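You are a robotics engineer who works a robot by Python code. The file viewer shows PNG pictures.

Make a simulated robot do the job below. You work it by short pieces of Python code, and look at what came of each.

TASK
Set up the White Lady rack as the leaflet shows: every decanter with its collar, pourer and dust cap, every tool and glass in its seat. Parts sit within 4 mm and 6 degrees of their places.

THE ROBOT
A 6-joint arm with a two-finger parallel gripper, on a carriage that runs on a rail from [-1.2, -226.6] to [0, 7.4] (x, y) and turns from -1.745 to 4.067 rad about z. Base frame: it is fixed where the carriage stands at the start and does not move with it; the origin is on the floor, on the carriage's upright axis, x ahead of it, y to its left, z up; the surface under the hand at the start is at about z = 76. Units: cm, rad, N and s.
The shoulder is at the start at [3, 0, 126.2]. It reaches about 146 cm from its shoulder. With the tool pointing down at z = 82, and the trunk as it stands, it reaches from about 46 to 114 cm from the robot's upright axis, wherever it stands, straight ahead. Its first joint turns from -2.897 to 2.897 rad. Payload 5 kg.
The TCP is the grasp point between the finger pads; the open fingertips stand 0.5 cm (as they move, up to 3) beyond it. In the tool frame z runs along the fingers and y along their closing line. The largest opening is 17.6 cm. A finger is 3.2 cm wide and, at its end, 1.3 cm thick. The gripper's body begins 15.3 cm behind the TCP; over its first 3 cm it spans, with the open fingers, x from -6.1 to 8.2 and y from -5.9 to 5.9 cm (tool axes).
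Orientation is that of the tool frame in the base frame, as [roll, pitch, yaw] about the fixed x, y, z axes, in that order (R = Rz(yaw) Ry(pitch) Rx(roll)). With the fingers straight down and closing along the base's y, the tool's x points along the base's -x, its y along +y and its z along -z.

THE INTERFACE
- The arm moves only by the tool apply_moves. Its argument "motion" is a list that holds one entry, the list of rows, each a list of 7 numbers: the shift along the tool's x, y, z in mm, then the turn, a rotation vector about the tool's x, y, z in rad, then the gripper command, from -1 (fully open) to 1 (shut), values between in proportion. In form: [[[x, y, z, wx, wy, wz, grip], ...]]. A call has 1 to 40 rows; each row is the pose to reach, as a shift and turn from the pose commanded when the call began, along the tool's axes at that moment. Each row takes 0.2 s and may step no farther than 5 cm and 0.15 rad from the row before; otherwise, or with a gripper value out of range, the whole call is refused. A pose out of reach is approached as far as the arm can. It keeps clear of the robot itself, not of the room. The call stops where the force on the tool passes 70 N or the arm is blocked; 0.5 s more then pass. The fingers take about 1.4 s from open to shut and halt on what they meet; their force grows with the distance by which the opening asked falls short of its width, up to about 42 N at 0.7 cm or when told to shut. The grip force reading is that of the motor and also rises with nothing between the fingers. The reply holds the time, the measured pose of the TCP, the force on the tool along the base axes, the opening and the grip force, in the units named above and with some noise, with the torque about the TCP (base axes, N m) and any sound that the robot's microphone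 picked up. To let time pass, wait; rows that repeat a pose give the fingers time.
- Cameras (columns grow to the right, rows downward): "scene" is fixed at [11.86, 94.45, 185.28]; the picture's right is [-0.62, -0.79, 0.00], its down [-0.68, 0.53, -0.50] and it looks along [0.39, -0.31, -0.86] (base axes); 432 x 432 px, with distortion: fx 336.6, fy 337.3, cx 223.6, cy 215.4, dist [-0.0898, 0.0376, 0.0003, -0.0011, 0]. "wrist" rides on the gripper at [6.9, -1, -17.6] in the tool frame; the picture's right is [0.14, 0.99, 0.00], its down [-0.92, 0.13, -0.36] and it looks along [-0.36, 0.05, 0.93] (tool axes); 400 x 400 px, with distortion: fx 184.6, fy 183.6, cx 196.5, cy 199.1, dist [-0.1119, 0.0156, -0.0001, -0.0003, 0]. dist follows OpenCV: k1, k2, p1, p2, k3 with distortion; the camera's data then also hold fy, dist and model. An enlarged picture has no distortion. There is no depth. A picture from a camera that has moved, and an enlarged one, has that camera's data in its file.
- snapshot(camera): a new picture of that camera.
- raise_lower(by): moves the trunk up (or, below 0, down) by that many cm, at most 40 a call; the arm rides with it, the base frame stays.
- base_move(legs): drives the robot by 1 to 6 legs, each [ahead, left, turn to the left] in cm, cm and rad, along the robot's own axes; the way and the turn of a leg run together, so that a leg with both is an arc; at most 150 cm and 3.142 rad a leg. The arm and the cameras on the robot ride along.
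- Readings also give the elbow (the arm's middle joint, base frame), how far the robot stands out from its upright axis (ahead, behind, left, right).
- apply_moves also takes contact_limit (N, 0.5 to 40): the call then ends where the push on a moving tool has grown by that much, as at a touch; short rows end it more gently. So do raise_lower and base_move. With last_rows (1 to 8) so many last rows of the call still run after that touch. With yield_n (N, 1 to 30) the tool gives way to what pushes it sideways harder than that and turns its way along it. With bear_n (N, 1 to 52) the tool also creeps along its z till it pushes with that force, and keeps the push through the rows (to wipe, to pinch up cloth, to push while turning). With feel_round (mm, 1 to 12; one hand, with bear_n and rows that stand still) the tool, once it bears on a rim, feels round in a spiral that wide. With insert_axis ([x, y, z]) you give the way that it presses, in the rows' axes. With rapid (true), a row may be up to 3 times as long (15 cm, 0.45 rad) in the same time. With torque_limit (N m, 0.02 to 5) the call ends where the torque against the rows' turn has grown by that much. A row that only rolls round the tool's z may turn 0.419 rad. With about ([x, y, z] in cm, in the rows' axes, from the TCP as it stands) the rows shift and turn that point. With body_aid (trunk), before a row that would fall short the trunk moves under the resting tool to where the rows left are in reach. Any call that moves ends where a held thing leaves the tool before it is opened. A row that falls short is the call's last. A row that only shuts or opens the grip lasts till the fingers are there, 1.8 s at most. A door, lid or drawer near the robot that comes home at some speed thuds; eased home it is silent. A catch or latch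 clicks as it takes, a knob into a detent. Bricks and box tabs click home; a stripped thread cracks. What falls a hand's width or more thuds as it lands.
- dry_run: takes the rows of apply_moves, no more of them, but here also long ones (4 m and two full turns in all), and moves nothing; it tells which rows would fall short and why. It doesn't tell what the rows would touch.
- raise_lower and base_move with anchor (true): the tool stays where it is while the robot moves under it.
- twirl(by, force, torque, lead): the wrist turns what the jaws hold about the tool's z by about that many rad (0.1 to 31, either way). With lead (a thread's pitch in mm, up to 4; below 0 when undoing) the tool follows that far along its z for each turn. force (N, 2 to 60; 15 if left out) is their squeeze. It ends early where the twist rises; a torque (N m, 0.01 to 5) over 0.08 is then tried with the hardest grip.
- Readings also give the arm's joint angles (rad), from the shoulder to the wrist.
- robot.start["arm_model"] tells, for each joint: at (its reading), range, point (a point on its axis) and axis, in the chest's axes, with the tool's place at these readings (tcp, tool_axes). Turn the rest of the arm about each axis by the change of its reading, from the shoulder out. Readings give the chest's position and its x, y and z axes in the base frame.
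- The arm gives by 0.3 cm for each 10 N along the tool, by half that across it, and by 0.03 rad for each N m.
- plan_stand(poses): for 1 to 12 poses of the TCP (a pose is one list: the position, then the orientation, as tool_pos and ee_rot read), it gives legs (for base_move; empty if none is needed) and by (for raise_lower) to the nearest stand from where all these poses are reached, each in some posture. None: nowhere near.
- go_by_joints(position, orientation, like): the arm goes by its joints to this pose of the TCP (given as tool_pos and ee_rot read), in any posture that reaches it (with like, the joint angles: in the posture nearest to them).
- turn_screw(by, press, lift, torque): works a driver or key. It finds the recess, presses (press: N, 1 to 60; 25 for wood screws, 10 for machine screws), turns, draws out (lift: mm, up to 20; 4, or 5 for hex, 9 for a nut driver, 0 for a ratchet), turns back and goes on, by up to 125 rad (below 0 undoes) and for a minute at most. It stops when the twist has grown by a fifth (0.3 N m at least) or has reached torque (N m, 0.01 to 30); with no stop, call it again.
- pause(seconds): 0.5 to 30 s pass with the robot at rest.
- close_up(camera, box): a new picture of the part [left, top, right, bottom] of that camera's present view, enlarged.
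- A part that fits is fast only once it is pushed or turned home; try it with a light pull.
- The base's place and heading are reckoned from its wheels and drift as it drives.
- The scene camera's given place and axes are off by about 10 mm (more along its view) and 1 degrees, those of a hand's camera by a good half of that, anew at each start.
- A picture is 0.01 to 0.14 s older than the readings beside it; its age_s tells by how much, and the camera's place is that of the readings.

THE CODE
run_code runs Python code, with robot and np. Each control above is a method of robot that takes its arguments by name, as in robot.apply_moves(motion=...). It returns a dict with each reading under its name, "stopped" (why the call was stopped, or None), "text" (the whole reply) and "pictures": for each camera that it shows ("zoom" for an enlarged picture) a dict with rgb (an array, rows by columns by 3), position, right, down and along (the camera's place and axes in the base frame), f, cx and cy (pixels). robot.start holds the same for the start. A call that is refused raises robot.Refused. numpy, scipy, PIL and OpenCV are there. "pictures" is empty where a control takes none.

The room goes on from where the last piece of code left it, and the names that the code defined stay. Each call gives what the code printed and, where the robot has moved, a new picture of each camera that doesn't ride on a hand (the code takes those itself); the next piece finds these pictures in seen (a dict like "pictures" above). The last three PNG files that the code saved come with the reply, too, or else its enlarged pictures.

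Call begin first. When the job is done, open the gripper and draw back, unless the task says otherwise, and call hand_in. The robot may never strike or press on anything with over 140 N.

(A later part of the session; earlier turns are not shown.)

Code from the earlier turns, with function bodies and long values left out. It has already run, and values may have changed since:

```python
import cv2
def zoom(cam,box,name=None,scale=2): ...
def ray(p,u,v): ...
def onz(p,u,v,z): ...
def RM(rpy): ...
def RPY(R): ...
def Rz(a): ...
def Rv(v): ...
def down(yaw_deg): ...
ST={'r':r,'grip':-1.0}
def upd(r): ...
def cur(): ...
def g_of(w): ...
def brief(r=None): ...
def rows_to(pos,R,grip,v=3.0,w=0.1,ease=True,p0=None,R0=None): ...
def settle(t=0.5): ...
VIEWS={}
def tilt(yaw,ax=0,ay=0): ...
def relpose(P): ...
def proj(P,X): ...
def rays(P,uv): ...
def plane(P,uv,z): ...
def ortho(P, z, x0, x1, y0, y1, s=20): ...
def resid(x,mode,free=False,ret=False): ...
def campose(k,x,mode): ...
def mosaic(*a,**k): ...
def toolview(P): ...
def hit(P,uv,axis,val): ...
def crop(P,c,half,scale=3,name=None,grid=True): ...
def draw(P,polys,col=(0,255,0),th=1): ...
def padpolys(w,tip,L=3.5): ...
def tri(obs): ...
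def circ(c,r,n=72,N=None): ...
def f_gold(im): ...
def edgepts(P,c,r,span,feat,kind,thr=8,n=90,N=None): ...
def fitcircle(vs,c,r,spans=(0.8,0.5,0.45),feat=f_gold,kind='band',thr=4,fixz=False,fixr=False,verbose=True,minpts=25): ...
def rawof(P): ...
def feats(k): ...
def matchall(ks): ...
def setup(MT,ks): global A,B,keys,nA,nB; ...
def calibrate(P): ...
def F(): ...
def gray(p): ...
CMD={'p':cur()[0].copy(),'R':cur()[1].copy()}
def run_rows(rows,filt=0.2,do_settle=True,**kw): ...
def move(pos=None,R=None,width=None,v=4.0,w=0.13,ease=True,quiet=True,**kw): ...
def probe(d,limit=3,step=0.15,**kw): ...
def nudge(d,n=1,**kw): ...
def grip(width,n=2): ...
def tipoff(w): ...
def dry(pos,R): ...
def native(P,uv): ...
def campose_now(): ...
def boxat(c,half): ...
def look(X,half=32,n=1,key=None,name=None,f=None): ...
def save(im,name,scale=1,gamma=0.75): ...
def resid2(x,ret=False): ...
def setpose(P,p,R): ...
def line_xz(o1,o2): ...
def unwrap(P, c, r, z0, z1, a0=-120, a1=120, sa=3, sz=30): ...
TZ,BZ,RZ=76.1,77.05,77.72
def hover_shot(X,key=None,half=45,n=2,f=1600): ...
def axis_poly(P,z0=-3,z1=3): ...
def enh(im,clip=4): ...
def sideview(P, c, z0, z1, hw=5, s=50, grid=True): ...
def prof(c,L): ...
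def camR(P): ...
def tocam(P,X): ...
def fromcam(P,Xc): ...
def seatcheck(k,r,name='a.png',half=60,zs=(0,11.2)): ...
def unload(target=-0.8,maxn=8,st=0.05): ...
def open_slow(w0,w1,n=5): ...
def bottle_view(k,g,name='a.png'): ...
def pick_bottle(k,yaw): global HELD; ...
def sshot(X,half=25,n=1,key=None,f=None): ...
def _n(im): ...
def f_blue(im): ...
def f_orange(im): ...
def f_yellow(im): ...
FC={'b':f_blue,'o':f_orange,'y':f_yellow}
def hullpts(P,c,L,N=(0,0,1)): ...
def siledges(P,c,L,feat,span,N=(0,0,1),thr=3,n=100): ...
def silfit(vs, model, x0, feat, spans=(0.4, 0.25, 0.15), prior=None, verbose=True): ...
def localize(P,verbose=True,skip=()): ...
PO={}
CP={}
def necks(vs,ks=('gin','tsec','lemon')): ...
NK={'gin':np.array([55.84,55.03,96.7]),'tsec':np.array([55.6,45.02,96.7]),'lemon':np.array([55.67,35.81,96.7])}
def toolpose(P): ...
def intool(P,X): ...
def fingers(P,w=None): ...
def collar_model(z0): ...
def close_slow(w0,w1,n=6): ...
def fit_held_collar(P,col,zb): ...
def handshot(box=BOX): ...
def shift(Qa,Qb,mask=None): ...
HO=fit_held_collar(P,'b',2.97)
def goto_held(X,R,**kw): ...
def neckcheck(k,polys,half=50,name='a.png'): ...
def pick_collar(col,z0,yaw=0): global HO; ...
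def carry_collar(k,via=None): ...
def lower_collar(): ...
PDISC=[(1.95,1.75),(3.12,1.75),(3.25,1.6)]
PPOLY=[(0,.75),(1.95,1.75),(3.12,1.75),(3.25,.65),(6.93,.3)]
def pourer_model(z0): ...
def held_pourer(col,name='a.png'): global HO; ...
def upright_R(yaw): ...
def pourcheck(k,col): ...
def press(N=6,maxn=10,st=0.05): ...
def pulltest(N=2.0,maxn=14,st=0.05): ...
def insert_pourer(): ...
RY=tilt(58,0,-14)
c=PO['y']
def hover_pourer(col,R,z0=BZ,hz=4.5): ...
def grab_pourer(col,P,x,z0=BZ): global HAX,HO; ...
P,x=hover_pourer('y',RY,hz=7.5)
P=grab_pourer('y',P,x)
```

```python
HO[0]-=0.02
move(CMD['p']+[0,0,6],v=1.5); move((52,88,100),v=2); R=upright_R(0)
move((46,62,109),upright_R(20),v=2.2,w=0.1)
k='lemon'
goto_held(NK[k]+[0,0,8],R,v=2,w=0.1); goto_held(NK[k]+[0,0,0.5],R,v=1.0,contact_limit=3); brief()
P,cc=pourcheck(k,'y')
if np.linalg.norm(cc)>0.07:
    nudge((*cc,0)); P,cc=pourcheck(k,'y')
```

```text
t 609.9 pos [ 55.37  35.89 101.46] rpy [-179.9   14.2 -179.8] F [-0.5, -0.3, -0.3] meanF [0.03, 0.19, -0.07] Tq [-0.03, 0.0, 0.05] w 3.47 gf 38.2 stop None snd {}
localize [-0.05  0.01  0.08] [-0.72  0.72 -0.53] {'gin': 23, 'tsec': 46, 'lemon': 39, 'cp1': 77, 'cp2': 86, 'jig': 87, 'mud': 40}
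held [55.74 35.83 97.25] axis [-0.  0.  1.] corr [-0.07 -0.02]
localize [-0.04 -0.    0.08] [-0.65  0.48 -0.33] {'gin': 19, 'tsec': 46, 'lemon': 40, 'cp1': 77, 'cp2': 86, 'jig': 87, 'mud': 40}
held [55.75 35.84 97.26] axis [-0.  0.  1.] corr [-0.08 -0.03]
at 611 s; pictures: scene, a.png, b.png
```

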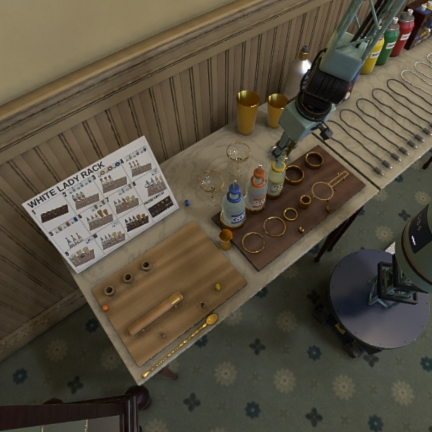

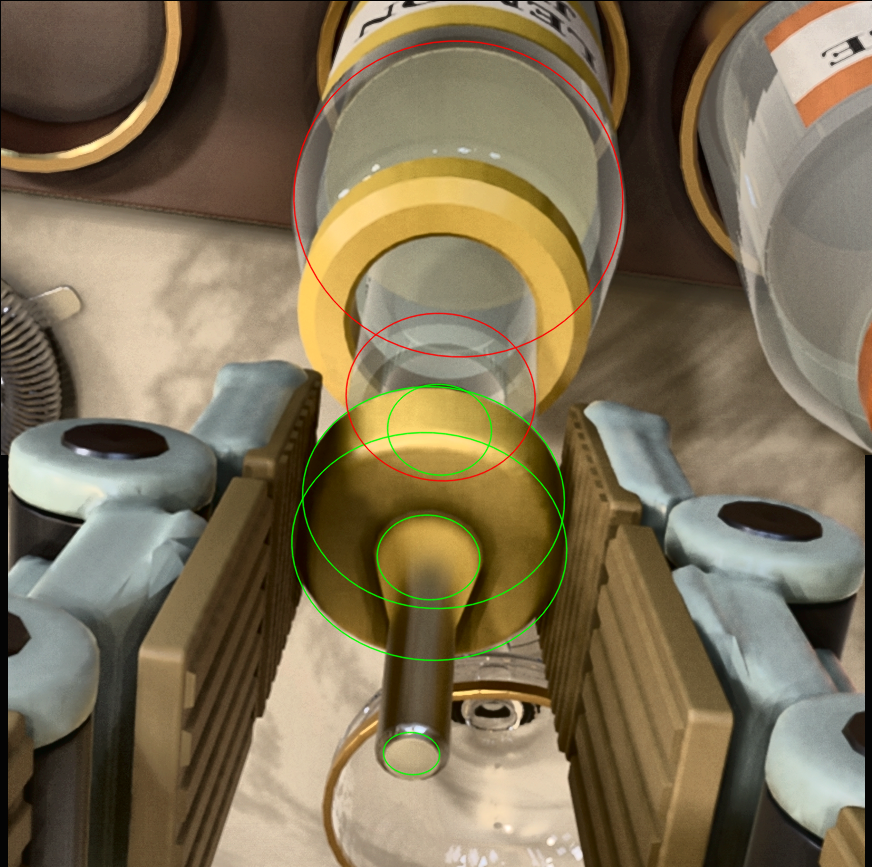

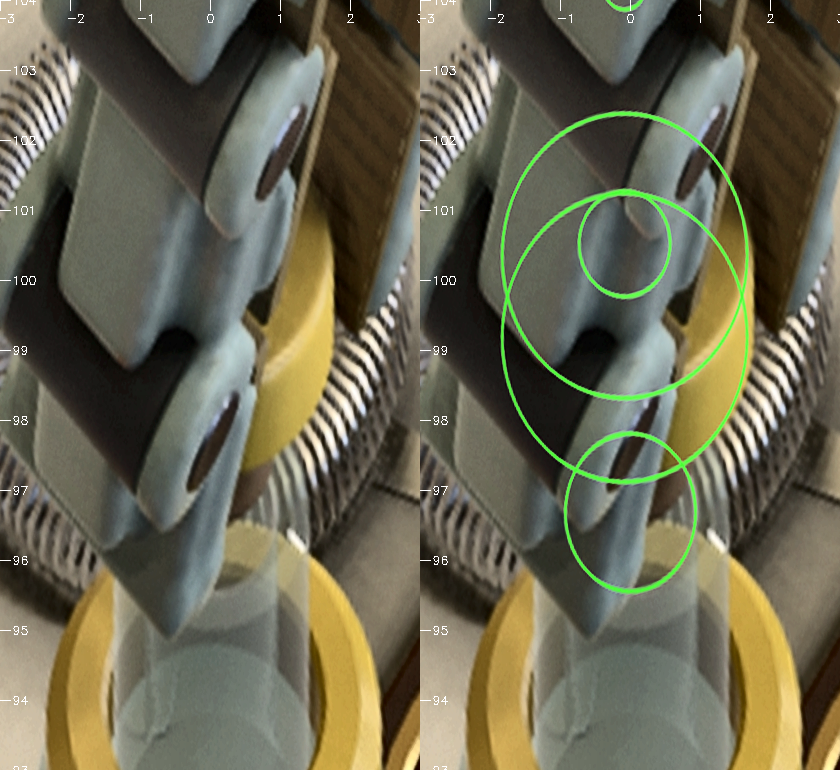

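```python
insert_pourer()
move((48,45,110),down(0),width=14)
P=mosaic(box=(100,110,300,310),n=3,key='r2',f=1100); localize(P); save(P,'a.png')
move((60,45,112),down(170))
P=mosaic(box=(100,110,300,310),n=3,key='r3',f=1100); localize(P); save(P,'b.png')
```

```text
SOUND ['heard: snap']
t 617.1 pos [55.2  35.84 98.98] rpy [-179.9   14.2 -179.8] F [0.2, -0.5, 1.1] meanF [-0.03, -0.46, 0.83] Tq [-0.04, -0.04, -0.01] w 3.47 gf 38.0 stop None snd {}
stem bottom 94.64616889786768
pressed [0.45 0.69 6.51] [55.21 35.86 99.07] 3
pull [np.float64(5.6), np.float64(3.1), np.float64(3.1), np.float64(-0.2), np.float64(0.4), np.float64(-3.4)] [55.25 35.85 98.89]
fast True
localize [ 0.03 -0.06  0.03] [ 1.18  0.4  -0.62] {'gin': 45, 'tsec': 52, 'lemon': 48, 'tinL': 58, 'cp1': 86, 'cp2': 87, 'jig': 90, 'mud': 90, 'strn': 58}
localize [-0.13 -0.04 -0.06] [ 0.88 -3.14  2.45] {'gin': 51, 'tsec': 56, 'lemon': 55, 'tinL': 90, 'tinS': 27, 'cp1': 87, 'cp2': 72, 'jig': 90, 'mud': 90, 'strn': 26}
at 641 s; pictures: scene, a.png, b.png
```

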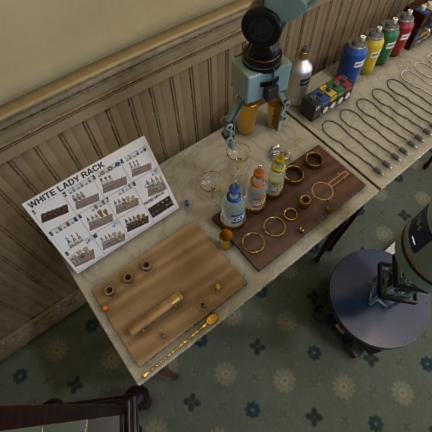

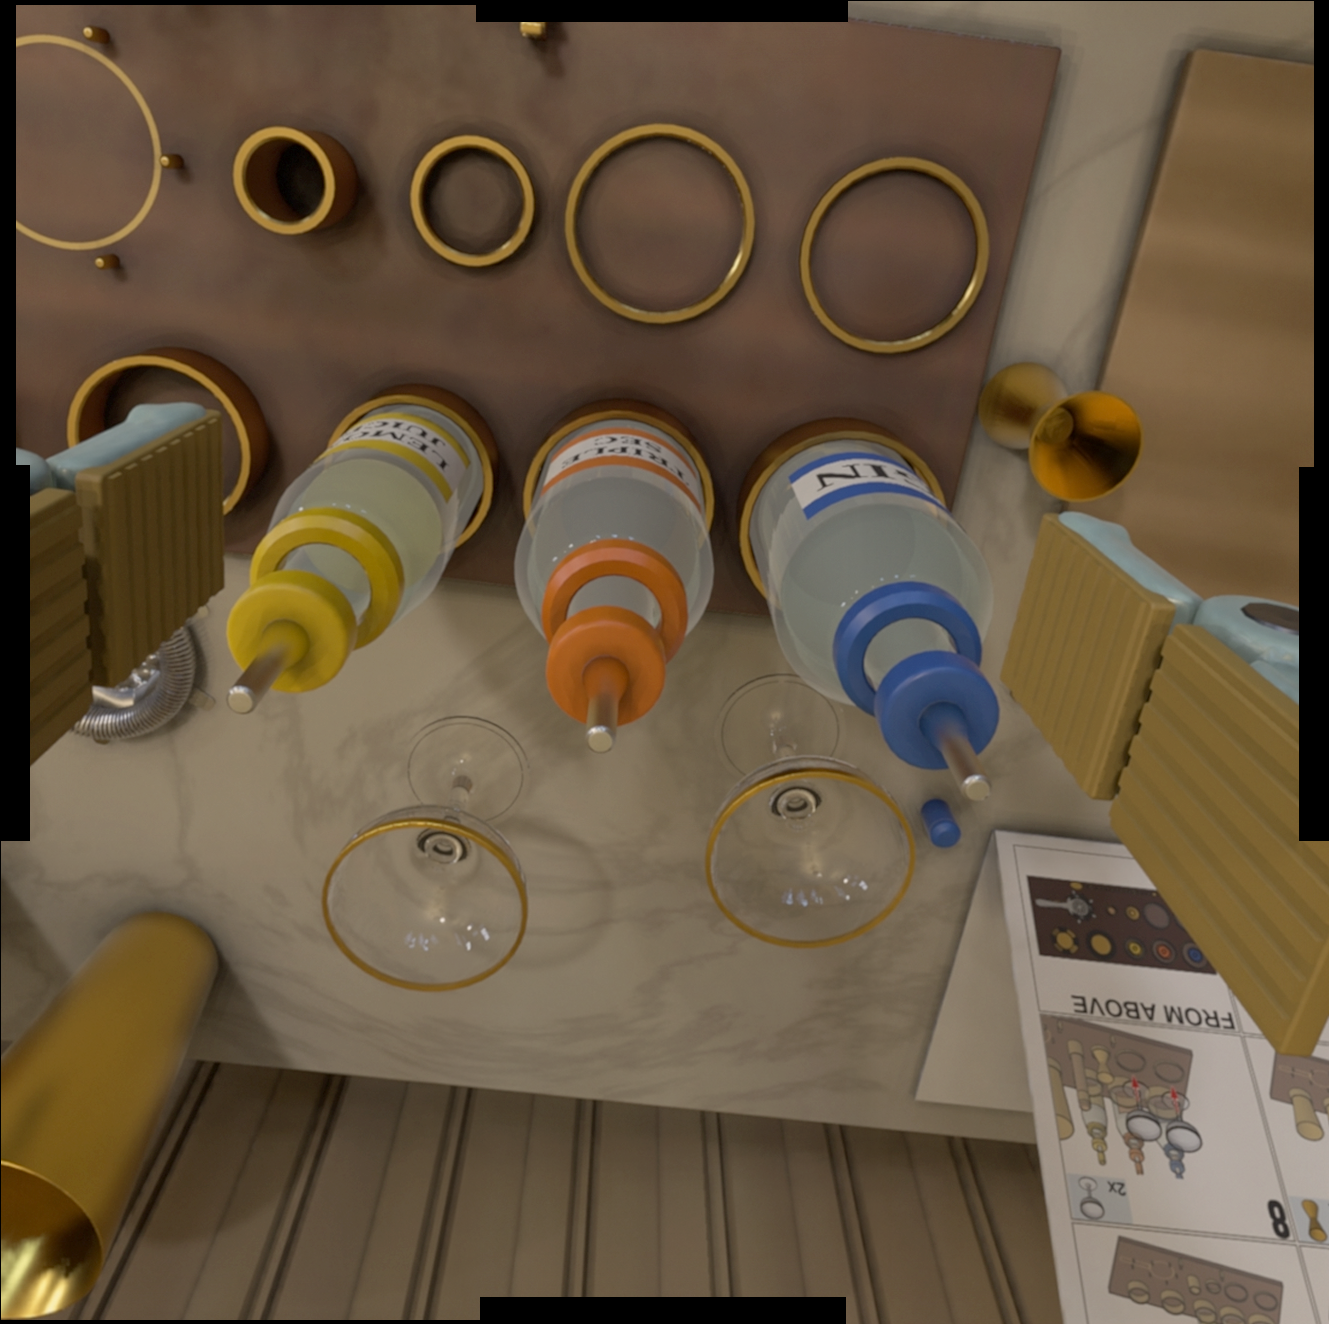

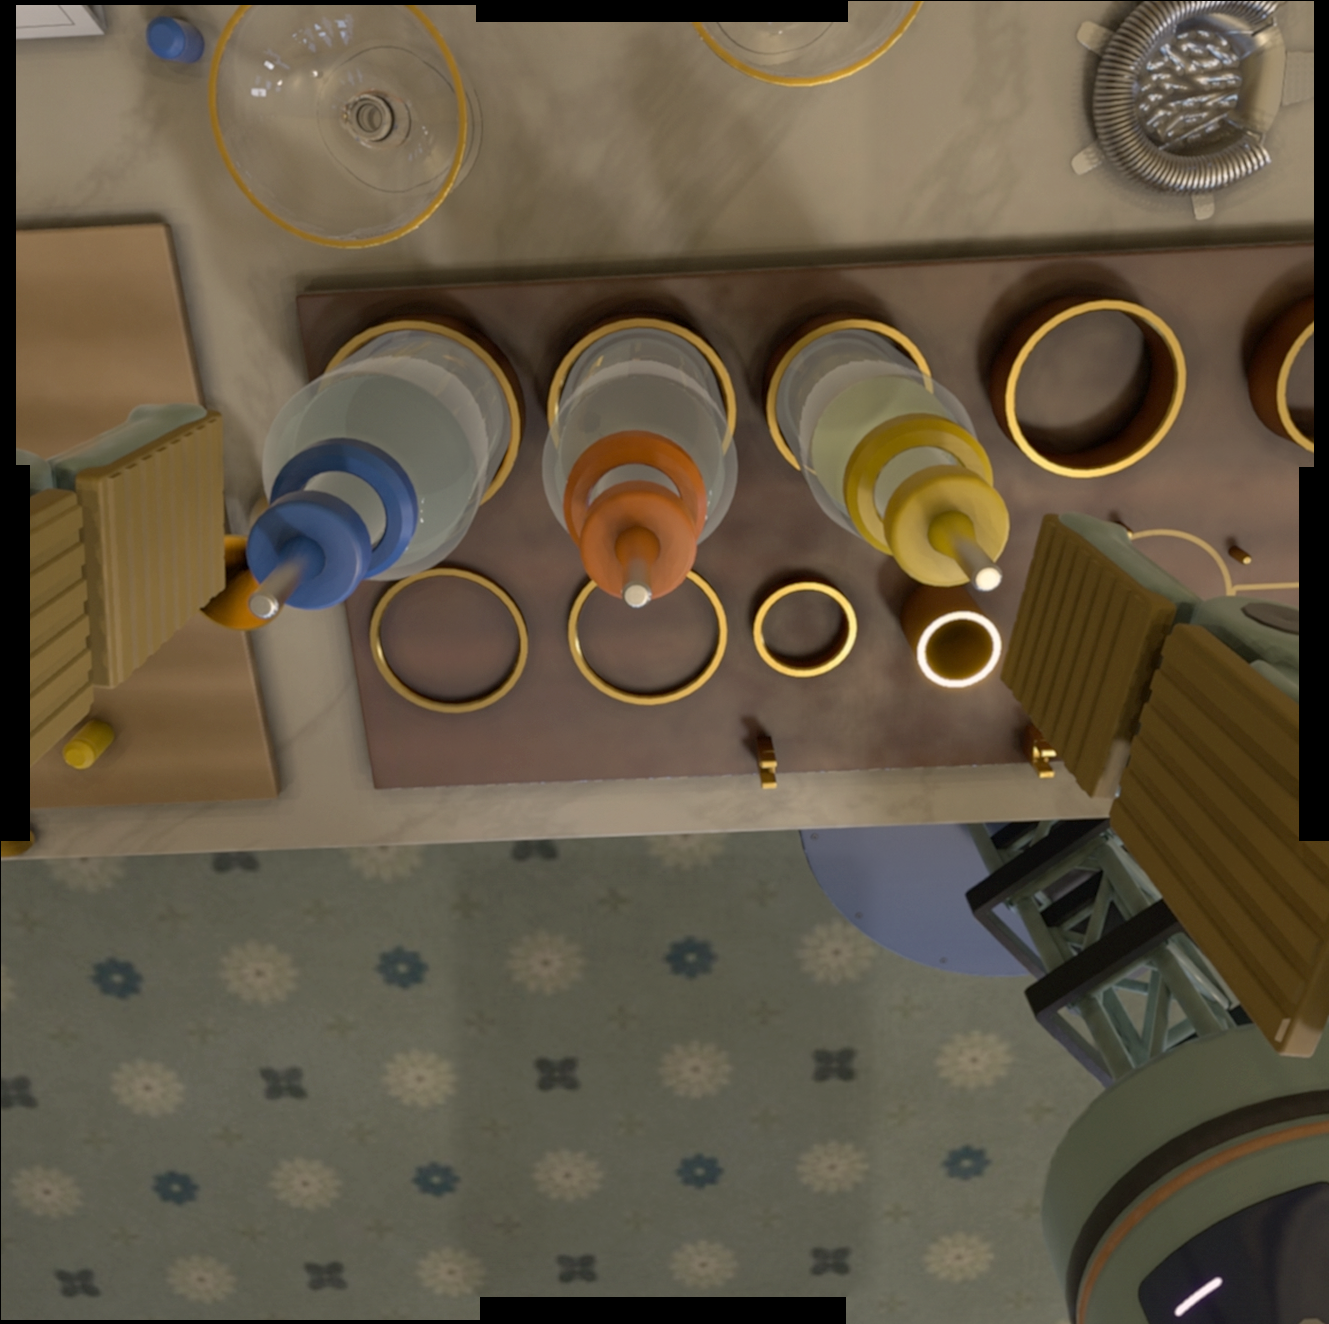

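```python
def blob(P,uv,r=9):
    g=cv2.GaussianBlur(P['rgb'].astype(np.float32).mean(2),(0,0),1); u,v=uv
    for it in range(3):
        yy,xx=np.mgrid[int(v)-r-3:int(v)+r+4,int(u)-r-3:int(u)+r+4]; w=g[yy,xx]; m=((xx-u)**2+(yy-v)**2<(r+2)**2); t=(np.median(w[(xx-u)**2+(yy-v)**2<25])+np.percentile(w[m],15))/2
        b=(w>t)&m; u,v=xx[b].mean(),yy[b].mean()
    return u,v
SP={}
for k,a,b in(('gin',(977,789),(263,606)),('tsec',(600,740),(636,596)),('lemon',(240,700),(988,578))):
    SP[k],e=tri([('r2',blob(VIEWS['r2'],a)),('r3',blob(VIEWS['r3'],b))]); 
    x=silfit(['r2','r3'],lambda x:((x[0],x[1],94.7),[(z,r+x[2]) for z,r in PDISC],(0,0,1)),[*NK[k][:2],0],FC[{'gin':'b','tsec':'o','lemon':'y'}[k]],spans=(.2,.15))
    print(k,SP[k],e,NK[k])
CPROF=[(0.0,.8),(2.3,.8),(2.6,.5)]
def cap_model(z0): return lambda x:((x[0],x[1],z0),[(z,r+x[2]) for z,r in CPROF],(0,0,1))
def hover_cap(col,R,z0,hz=4.5):
    c=CP[col]
    move(np.array([c[0],c[1],z0+1.6])-1.9*R[:,2]+[0,0,hz],R,width=3.2,v=1.5,contact_limit=4); assert not ST['stop']
    P=look((c[0],c[1],z0+1.5),half=33,n=2,f=2200,key='h')
    x=silfit([P],cap_model(z0),[c[0],c[1],0],FC[col],spans=(.35,.2,.12)); 
    print('in tool',intool(P,(x[0],x[1],z0+1.6)))
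    save(draw(P,[circ((x[0],x[1],z0+z),r) for z,r in CPROF]+fingers(P)),'a.png'); brief()
    return P,x
move((60,52,112),down(40),width=3.2); move((70,63.8,108),down(-90)); move((72.03,63.82,96),v=2.5)
P,x=hover_cap('b',down(-90),TZ,hz=5)
S=sshot((71,63,85),35); save(S,'b.png',2)
```

```text
[55.89 55.07 -0.06] res 0.033 [79, 74]
gin [ 55.72  54.86 101.74] [0.027, 0.027] [55.84 55.03 96.7 ]
[55.57 45.08 -0.01] res 0.026 [79, 73]
tsec [ 55.49  45.   101.63] [0.033, 0.033] [55.6  45.02 96.7 ]
[55.63 35.87 -0.06] res 0.019 [80, 60]
lemon [ 55.46  35.79 101.54] [0.028, 0.028] [55.67 35.81 96.7 ]
[71.95 64.   -0.01] res 0.006 [94]
in tool [ 0.13 -0.02  6.87]
t 661.5 pos [72.03 63.91 84.57] rpy [-180.     0.2   89.8] F [-0.3, -0.5, 0.8] meanF [-0.12, 0.14, 0.06] Tq [0.01, -0.02, 0.02] w 3.18 gf 0.0 stop None snd {}
at 661 s; pictures: scene, a.png, b.png
```

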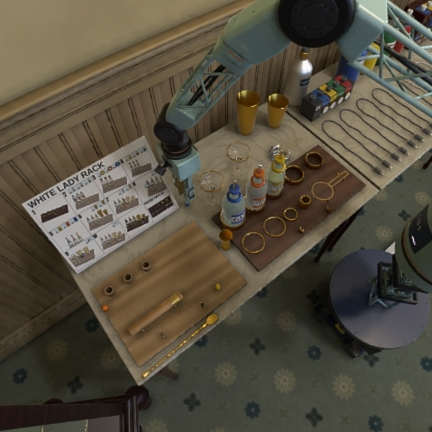

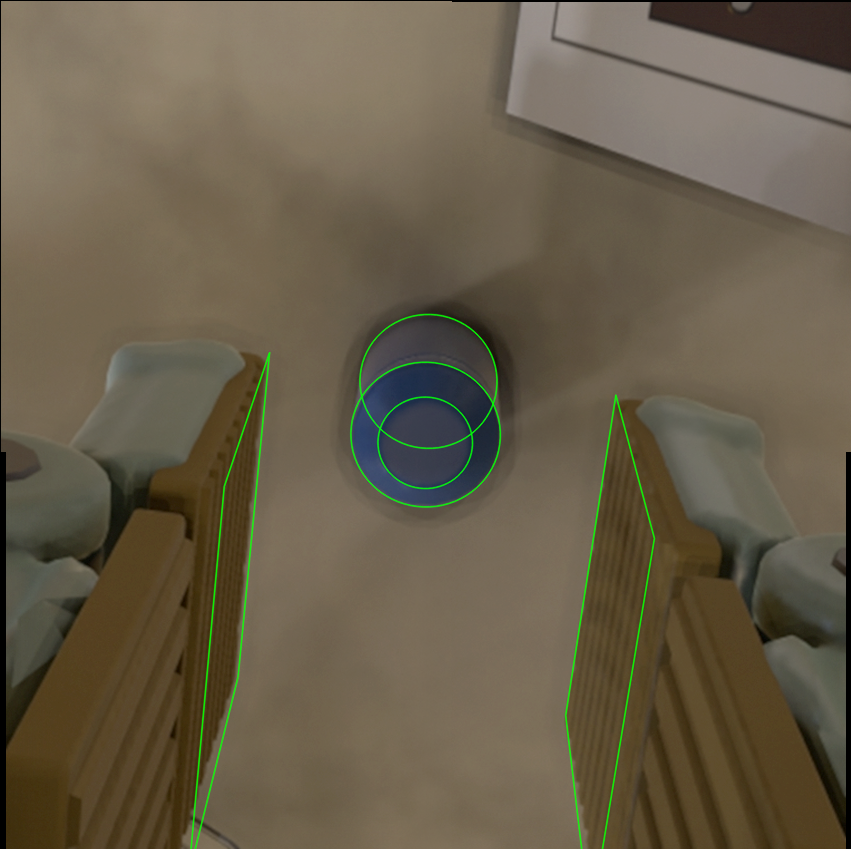

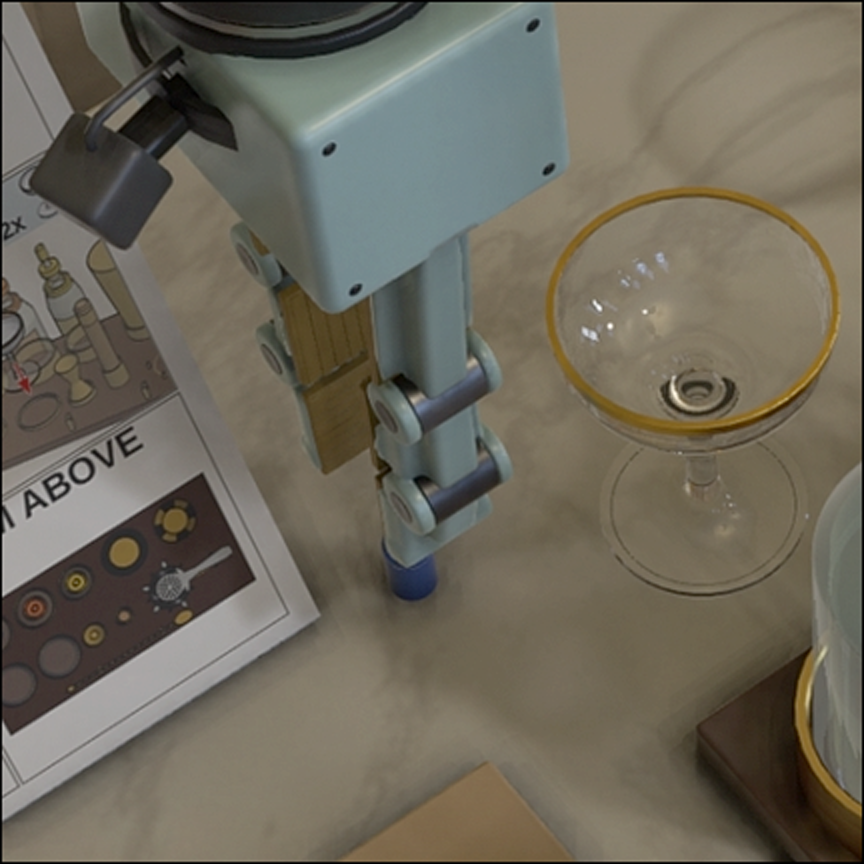

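```python
def grab_cap(col,P,x,z0):
    global HO,HAX
    e=np.r_[x[:2],z0+1.6]-1.9*CMD['R'][:,2]-toolpose(P)[0]
    move(CMD['p']+e,v=1.0,contact_limit=3); assert not ST['stop']
    for i in range(3):
        P=look((x[0],x[1],z0+1.5),half=33,n=2,f=2200,key='h'); x=silfit([P],cap_model(z0),[x[0],x[1],0],FC[col],spans=(.35,.2,.12))
        it=intool(P,(x[0],x[1],z0+1.6)); print('in tool',it)
        if abs(it[1]+0.02)<0.07 or i==2: break
        nudge(CMD['R'][:,1]*(it[1]+0.02))
    HO=intool(P,(x[0],x[1],z0)); HAX=toolpose(P)[1].T@[0,0,1]
    close_slow(2.7,1.85,4); close_slow(1.5,0.6,4); brief()
    nudge((0,0,1.0),4); brief()
    return held_cap(col)
def held_cap(col,name='a.png'):
    global HO
    tp,tR=cur(); P=look(tp+tR@(HO+HAX*1.5),half=33,n=2,f=2200,key='h'); p,R=toolpose(P); N=R@HAX
    x=silfit([P],lambda x:(p+R@(HO+[x[0],x[1],0]),[(z,r+x[2]) for z,r in CPROF],N),[0,0,0],FC[col],spans=(.2,.12))
    HO=HO+[x[0],x[1],0]; print('HO',HO,HAX)
    save(draw(P,[circ(p+R@HO+N*z,r,N=N) for z,r in CPROF]),name,gamma=.6); return P
P=grab_cap('b',P,x,TZ)
```

```text
[71.95 64.01 -0.02] res 0.008 [68]
in tool [-0.09  0.06  1.99]
[71.94 63.74 -0.02] res 0.007 [70]
in tool [-0.12 -0.03  2.06]
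t 669.4 pos [71.98 63.82 79.74] rpy [-180.     0.2   89.8] F [0.2, -0.1, -1.1] meanF [-0.32, 0.19, -0.06] Tq [0.01, 0.0, -0.03] w 1.6 gf 41.6 stop None snd {}
t 671.0 pos [72.08 63.95 80.65] rpy [-180.     0.2   89.8] F [-0.4, 0.2, -0.2] meanF [0.23, -0.13, 0.21] Tq [0.03, 0.0, 0.01] w 1.6 gf 41.5 stop None snd {}
[ 0.01  0.01 -0.01] res 0.011 [80]
HO [-0.11 -0.01  3.66] [-0. -0. -1.]
at 671 s; pictures: scene, a.png
```

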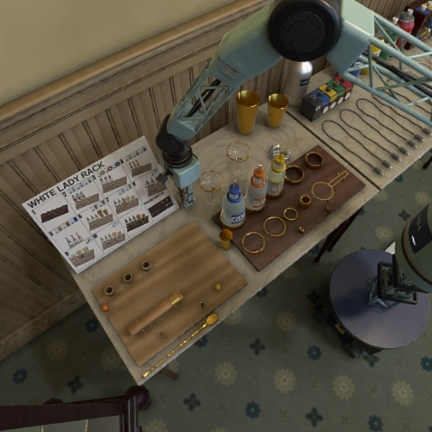

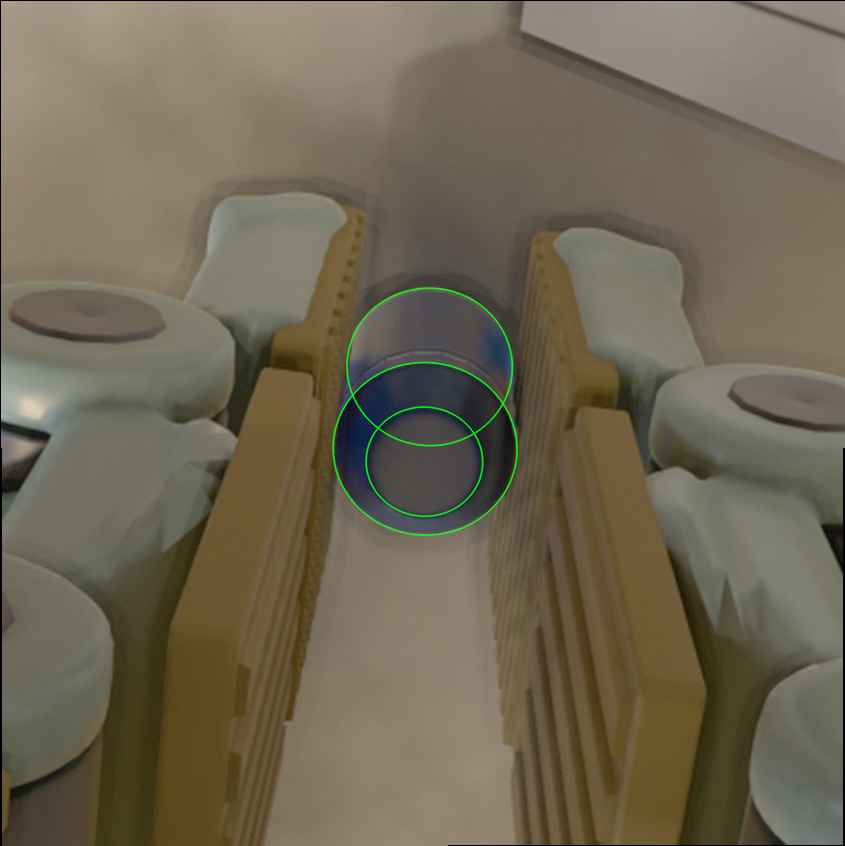

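```python
KC={'gin':'b','tsec':'o','lemon':'y'}
def f_gray(im): return cv2.GaussianBlur(im.astype(np.float32).mean(2),(0,0),0.7)
def capcheck(k,name='a.png',scene=True):
    P=look(SP[k]-[0,0,1],half=33,n=2,f=2200,key='h')
    Pl=look((46,46,79),half=70,n=2,f=900); localize(Pl)
    setpose(P,Pl['position'],camR(Pl)); p,R=toolpose(P); h=p+R@HO; N=R@HAX
    print('held',h,'axis',N,'corr',SP[k][:2]-h[:2])
    Q=draw(P,[circ(h+N*z,r,N=N) for z,r in CPROF])
    Q=draw(Q,[circ(SP[k],.3),circ(SP[k]-[0,0,.1],.4),circ(np.r_[SP[k][:2],97.95],.65),circ(np.r_[SP[k][:2],96.65],1.75),circ(np.r_[SP[k][:2],97.82],1.75)],(255,0,0)); save(Q,name,gamma=.7)
    if scene:
        S=sshot(SP[k]+[0,0,1],12,key='hs')
        save(np.hstack([sideview(S,SP[k],96,107,3,70),sideview(draw(S,[circ(h+N*z,r,N=N) for z,r in CPROF]+[circ(SP[k],.3)]),SP[k],96,107,3,70)]),'b.png',gamma=1)
    return P,h
for k in SP: SP[k][2]=101.62
move(CMD['p']*[1,1,0]+[0,0,110],v=2)
k='gin'; R=upright_R(0)
goto_held(SP[k]+[0,0,5],R,v=2,w=0.1); goto_held(SP[k]+[0,0,3.3],R,v=1.0,contact_limit=3); brief()
P,h=capcheck(k)
```

```text
t 683.8 pos [ 55.65  54.76 108.68] rpy [ 179.9    0.  -179.7] F [0.2, 0.1, -0.7] meanF [-0.07, -0.03, -0.06] Tq [0.0, 0.0, 0.02] w 1.6 gf 42.2 stop None snd {}
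localize [ 0.05  0.05 -0.05] [ 1.63 -0.67 -1.  ] {'gin': 38, 'tsec': 49, 'lemon': 28, 'cp1': 90, 'cp2': 90, 'jig': 90, 'mud': 90}
held [ 55.8   54.79 104.96] axis [ 0. -0.  1.] corr [-0.08  0.07]
at 684 s; pictures: scene, a.png, b.png
```

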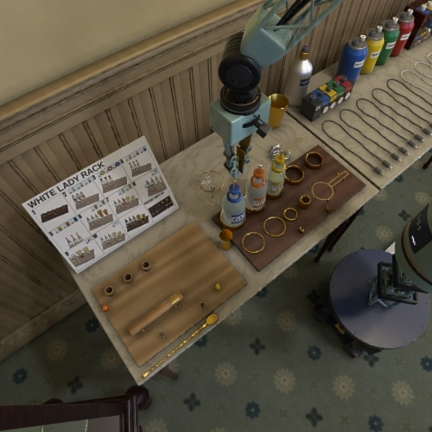

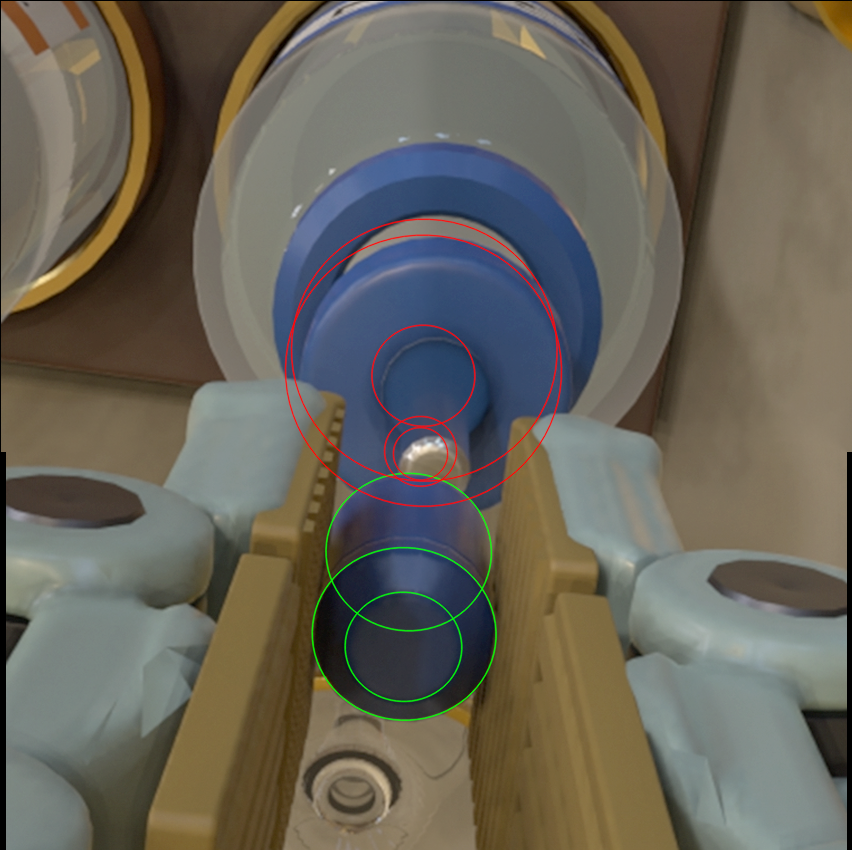

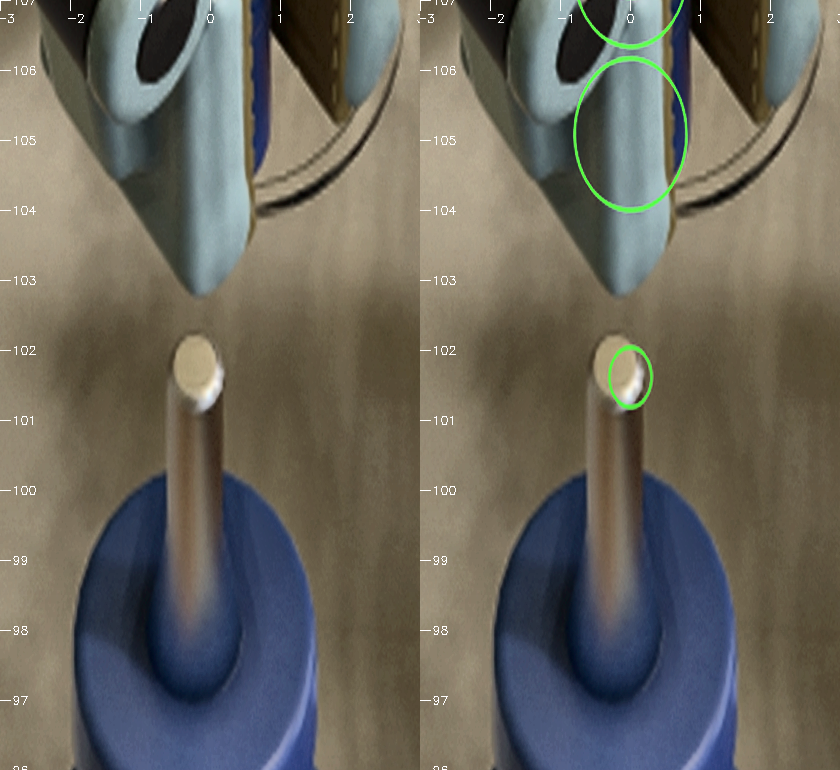

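```python
print(plane(P,[(430,470)],101.62),plane(P,[(434,388)],97.95))
SP['gin'][:2]=(55.9,54.99); SP['tsec'][:2]=(55.6,45.05); SP['lemon'][:2]=(55.66,35.85)
move(CMD['p']+np.r_[SP[k][:2]-h[:2],-2.9],v=0.8,contact_limit=2); brief()
P,h=capcheck(k)
```

```text
[[ 55.89  54.99 101.62]] [[55.86 55.02 97.95]]
t 686.2 pos [ 55.8   55.01 105.72] rpy [ 179.9    0.  -179.7] F [-0.1, 0.0, 0.0] meanF [0.07, 0.01, 0.25] Tq [0.02, -0.01, -0.01] w 1.6 gf 41.2 stop None snd {}
localize [ 0.03  0.03 -0.07] [ 0.65 -0.95 -0.85] {'gin': 37, 'tsec': 51, 'lemon': 21, 'cp1': 90, 'cp2': 90, 'jig': 90, 'mud': 64}
held [ 55.95  55.01 102.  ] axis [ 0. -0.  1.] corr [-0.05 -0.02]
at 686 s; pictures: scene, a.png, b.png
```

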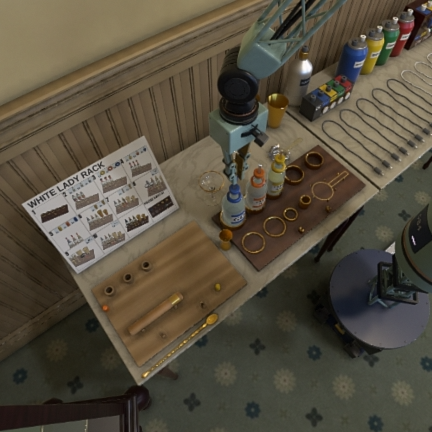

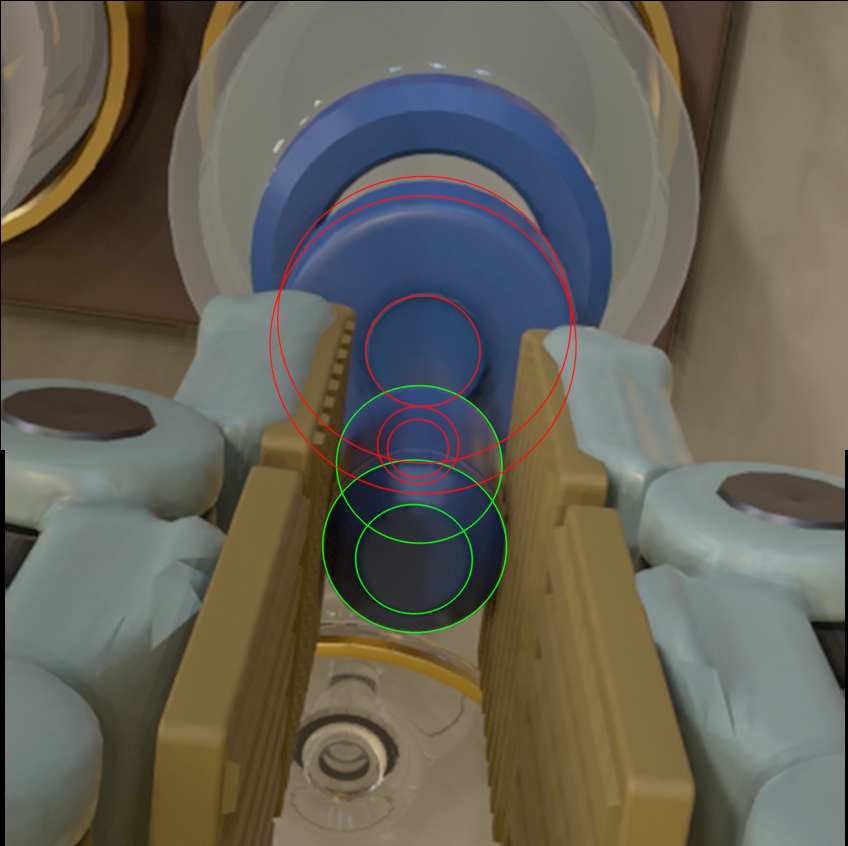

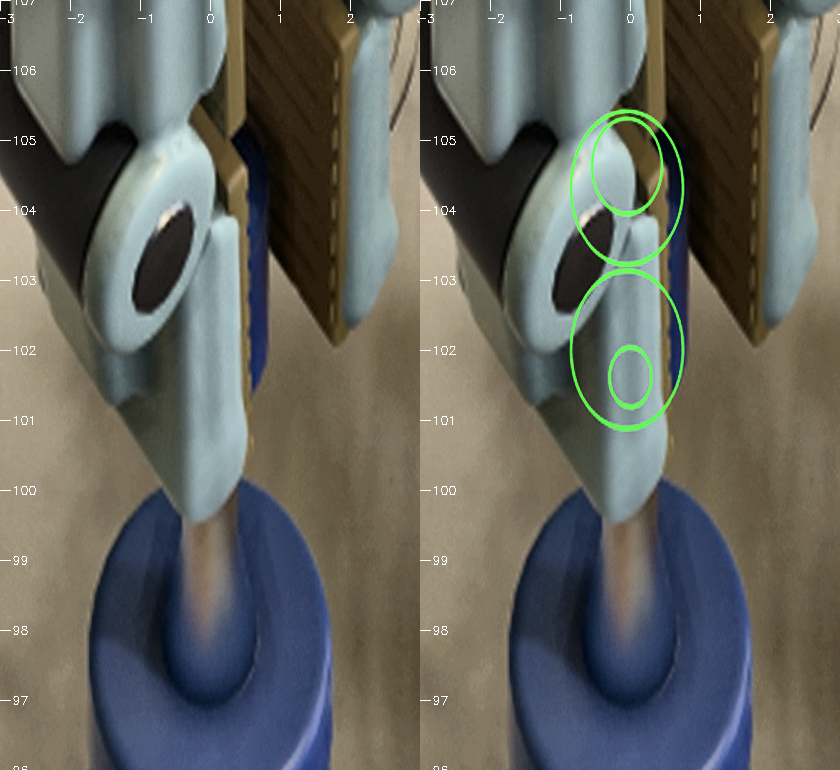

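```python
r=probe((0,0,-2.9),2.5,0.1); print(r['stopped']); brief()
print('cap bottom',(cur()[0]+cur()[1]@HO)[2])
P,h=capcheck(k)
```

```text
stopped in row 25: the force on the tool changed by as much as was asked; the commanded pose now lies on the row's line, as far along as the tool got
t 692.2 pos [ 55.61  55.1  103.42] rpy [ 179.9    0.  -179.7] F [0.0, 0.1, 0.6] meanF [1.01, -0.3, 0.33] Tq [0.06, -0.04, -0.04] w 1.6 gf 42.0 stop None snd {}
cap bottom 99.76020330873884
localize [ 0.07  0.01 -0.1 ] [ 0.54 -1.7  -2.29] {'gin': 36, 'tsec': 51, 'lemon': 22, 'cp1': 90, 'cp2': 90, 'jig': 90, 'mud': 51}
held [55.85 55.06 99.66] axis [-0. -0.  1.] corr [ 0.05 -0.07]
at 692 s; pictures: scene, a.png, b.png
```

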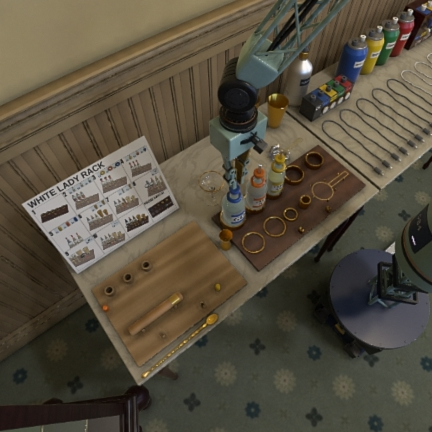

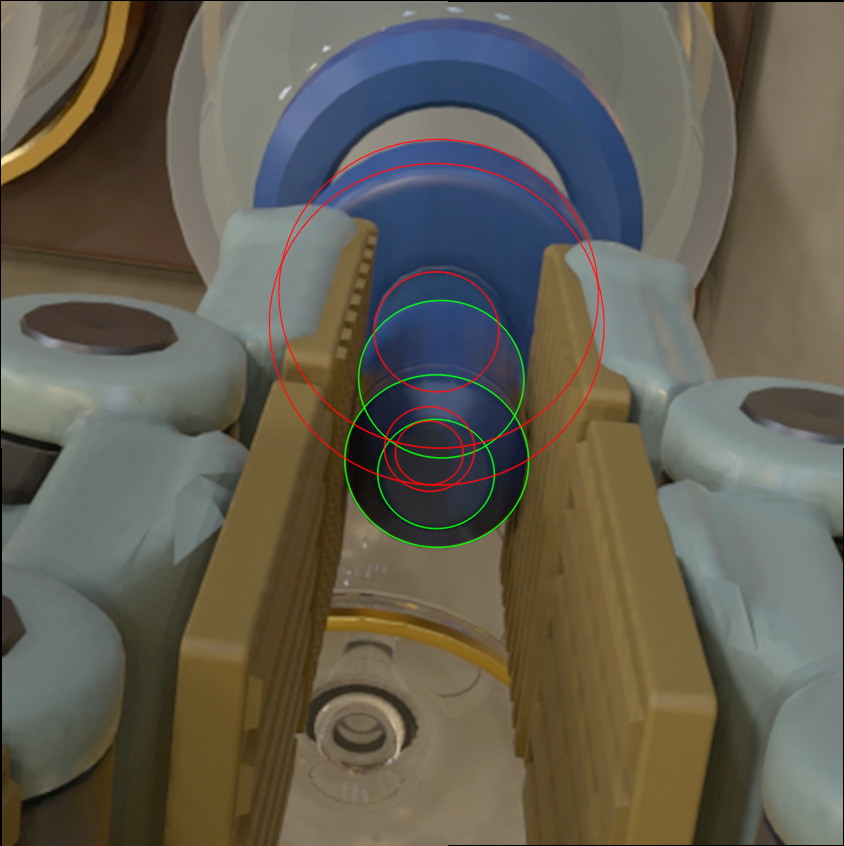

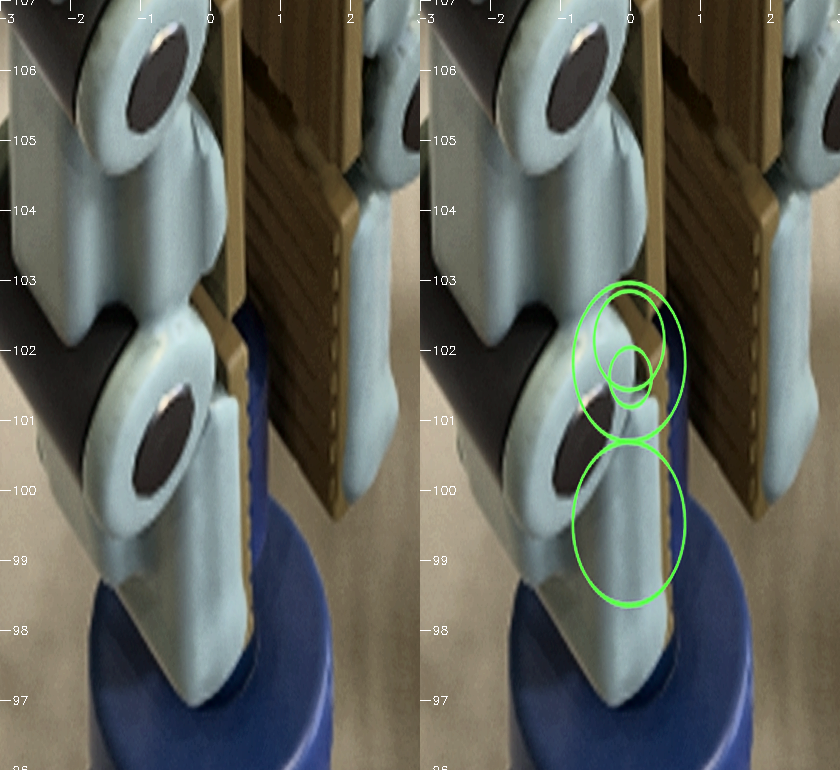

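```python
press(8,12); brief()
print('cap bottom',(cur()[0]+cur()[1]@HO)[2])
fast=pulltest(1.5,10); print(fast)
r=probe((0,0,-0.6),3,0.05); brief(); print('cap bottom',(cur()[0]+cur()[1]@HO)[2])
```

```text
SOUND ['heard: snap']
pressed [ 0.21 -0.31  8.24] [ 55.74  55.04 103.21] 7
t 698.1 pos [ 55.74  55.04 103.21] rpy [ 179.9    0.1 -179.7] F [1.1, 0.0, 8.2] meanF [0.21, -0.31, 8.24] Tq [-0.03, -0.03, 0.0] w 1.6 gf 41.5 stop None snd {}
cap bottom 99.55042306657346
pull [np.float64(6.2), np.float64(6.0), np.float64(5.6), np.float64(3.3), np.float64(3.7), np.float64(1.0), np.float64(0.5), np.float64(-3.0)] [ 55.79  54.98 103.38]
True
t 707.1 pos [ 55.79  54.98 103.38] rpy [-179.9    0.  -179.8] F [0.6, 0.8, -0.2] meanF [0.22, 0.44, 0.1] Tq [-0.08, 0.07, -0.01] w 1.56 gf 41.5 stop None snd {}
cap bottom 99.72027064099571
at 707 s; pictures: scene
```

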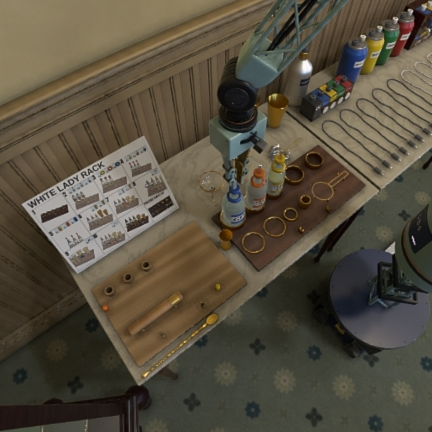

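```python
open_slow(1.5,3.2); move(CMD['p']*[1,1,0]+[0,0,110],v=2)
RO=tilt(61,0,-10)
move((50,80,106),down(61)); move((53,100,92),RO,v=3)
print(dry((55.7,106.6,80.5),RO))
P,x=hover_cap('o',RO,BZ,hz=5)
```

```text
every row is in reach
[ 55.95 106.98  -0.01] res 0.011 [100]
in tool [0.88 0.05 6.98]
t 723.1 pos [ 55.87 106.66  85.7 ] rpy [-179.9    9.8 -119.1] F [0.0, 0.3, 0.1] meanF [-0.25, -0.06, 0.07] Tq [-0.02, -0.04, -0.01] w 3.2 gf 0.2 stop None snd {}
at 723 s; pictures: scene, a.png
```

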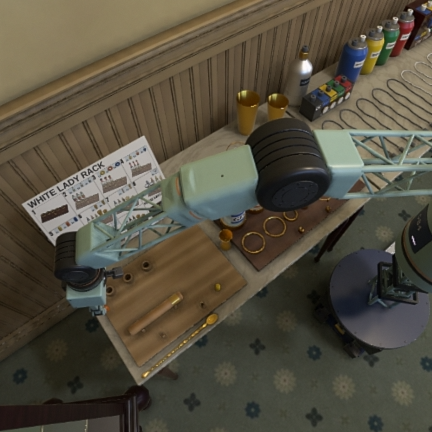

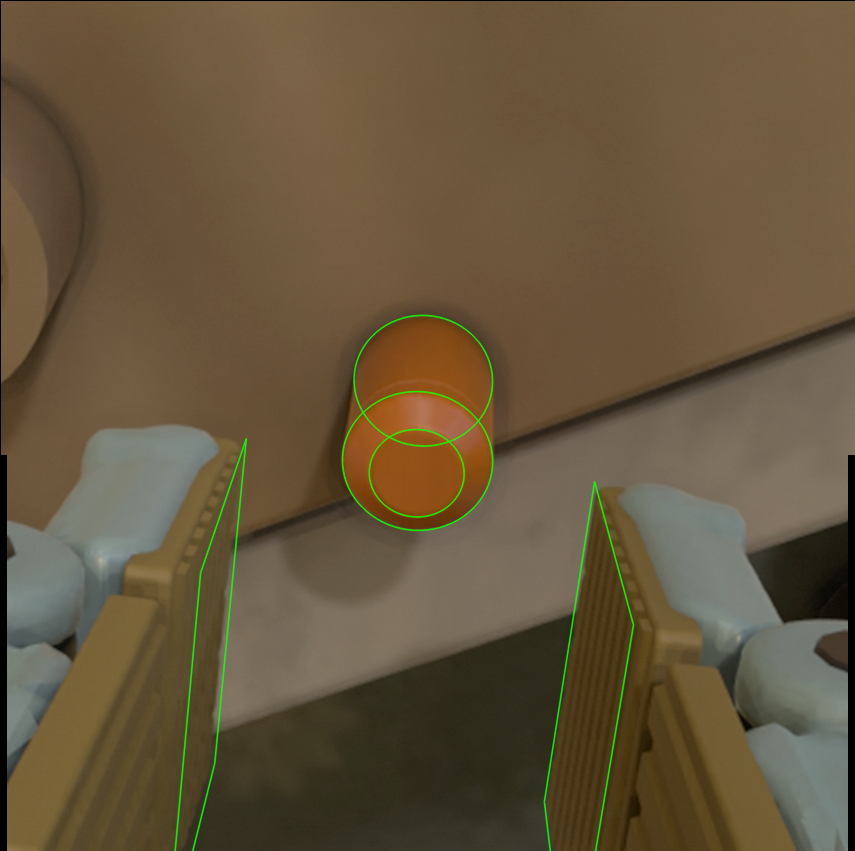

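```python
P=grab_cap('o',P,x,BZ)
import shutil; shutil.copy('a.png','c.png')
assert 1.45<ST['r']['grip_width']<1.7
move(CMD['p']+[0,0,6],v=1.5); move((50,88,100),v=2); R=upright_R(0)
move((46,62,110),upright_R(20),v=2.2,w=0.1)
k='tsec'
goto_held(SP[k]+[0,0,5],R,v=2,w=0.1); goto_held(SP[k]+[0,0,2.8],R,v=1.0,contact_limit=3); brief()
P,h=capcheck(k)
```

```text
[ 55.92 107.02  -0.01] res 0.008 [100]
in tool [0.01 0.07 1.78]
[ 55.96 107.03  -0.01] res 0.006 [100]
in tool [ 0.01 -0.03  1.82]
t 731.0 pos [ 55.82 106.75  80.41] rpy [-179.9    9.8 -119.1] F [0.3, 0.1, 0.3] meanF [0.04, 0.06, 0.0] Tq [0.02, 0.01, -0.01] w 1.53 gf 27.8 stop None snd {}
t 732.8 pos [ 55.79 106.73  81.43] rpy [-179.9    9.8 -119.1] F [0.9, -0.8, 0.1] meanF [0.07, -0.39, 0.1] Tq [-0.01, 0.01, 0.0] w 1.53 gf 28.8 stop None snd {}
[-0.01  0.02 -0.01] res 0.006 [87]
HO [ 0.27 -0.    3.4 ] [-0.17 -0.   -0.99]
t 750.2 pos [ 55.35  44.94 107.78] rpy [-180.    10.   179.9] F [0.6, 0.5, -0.7] meanF [0.2, 0.0, 0.33] Tq [0.03, 0.02, -0.03] w 1.53 gf 28.0 stop None snd {}
localize [-0.   -0.03 -0.04] [ 0.1  -0.58 -0.62] {'gin': 46, 'tsec': 47, 'lemon': 50, 'cp1': 86, 'cp2': 88, 'jig': 90, 'mud': 59}
held [ 55.67  44.94 104.36] axis [-0. -0.  1.] corr [-0.07  0.11]
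at 750 s; pictures: scene, c.png, a.png, b.png
```

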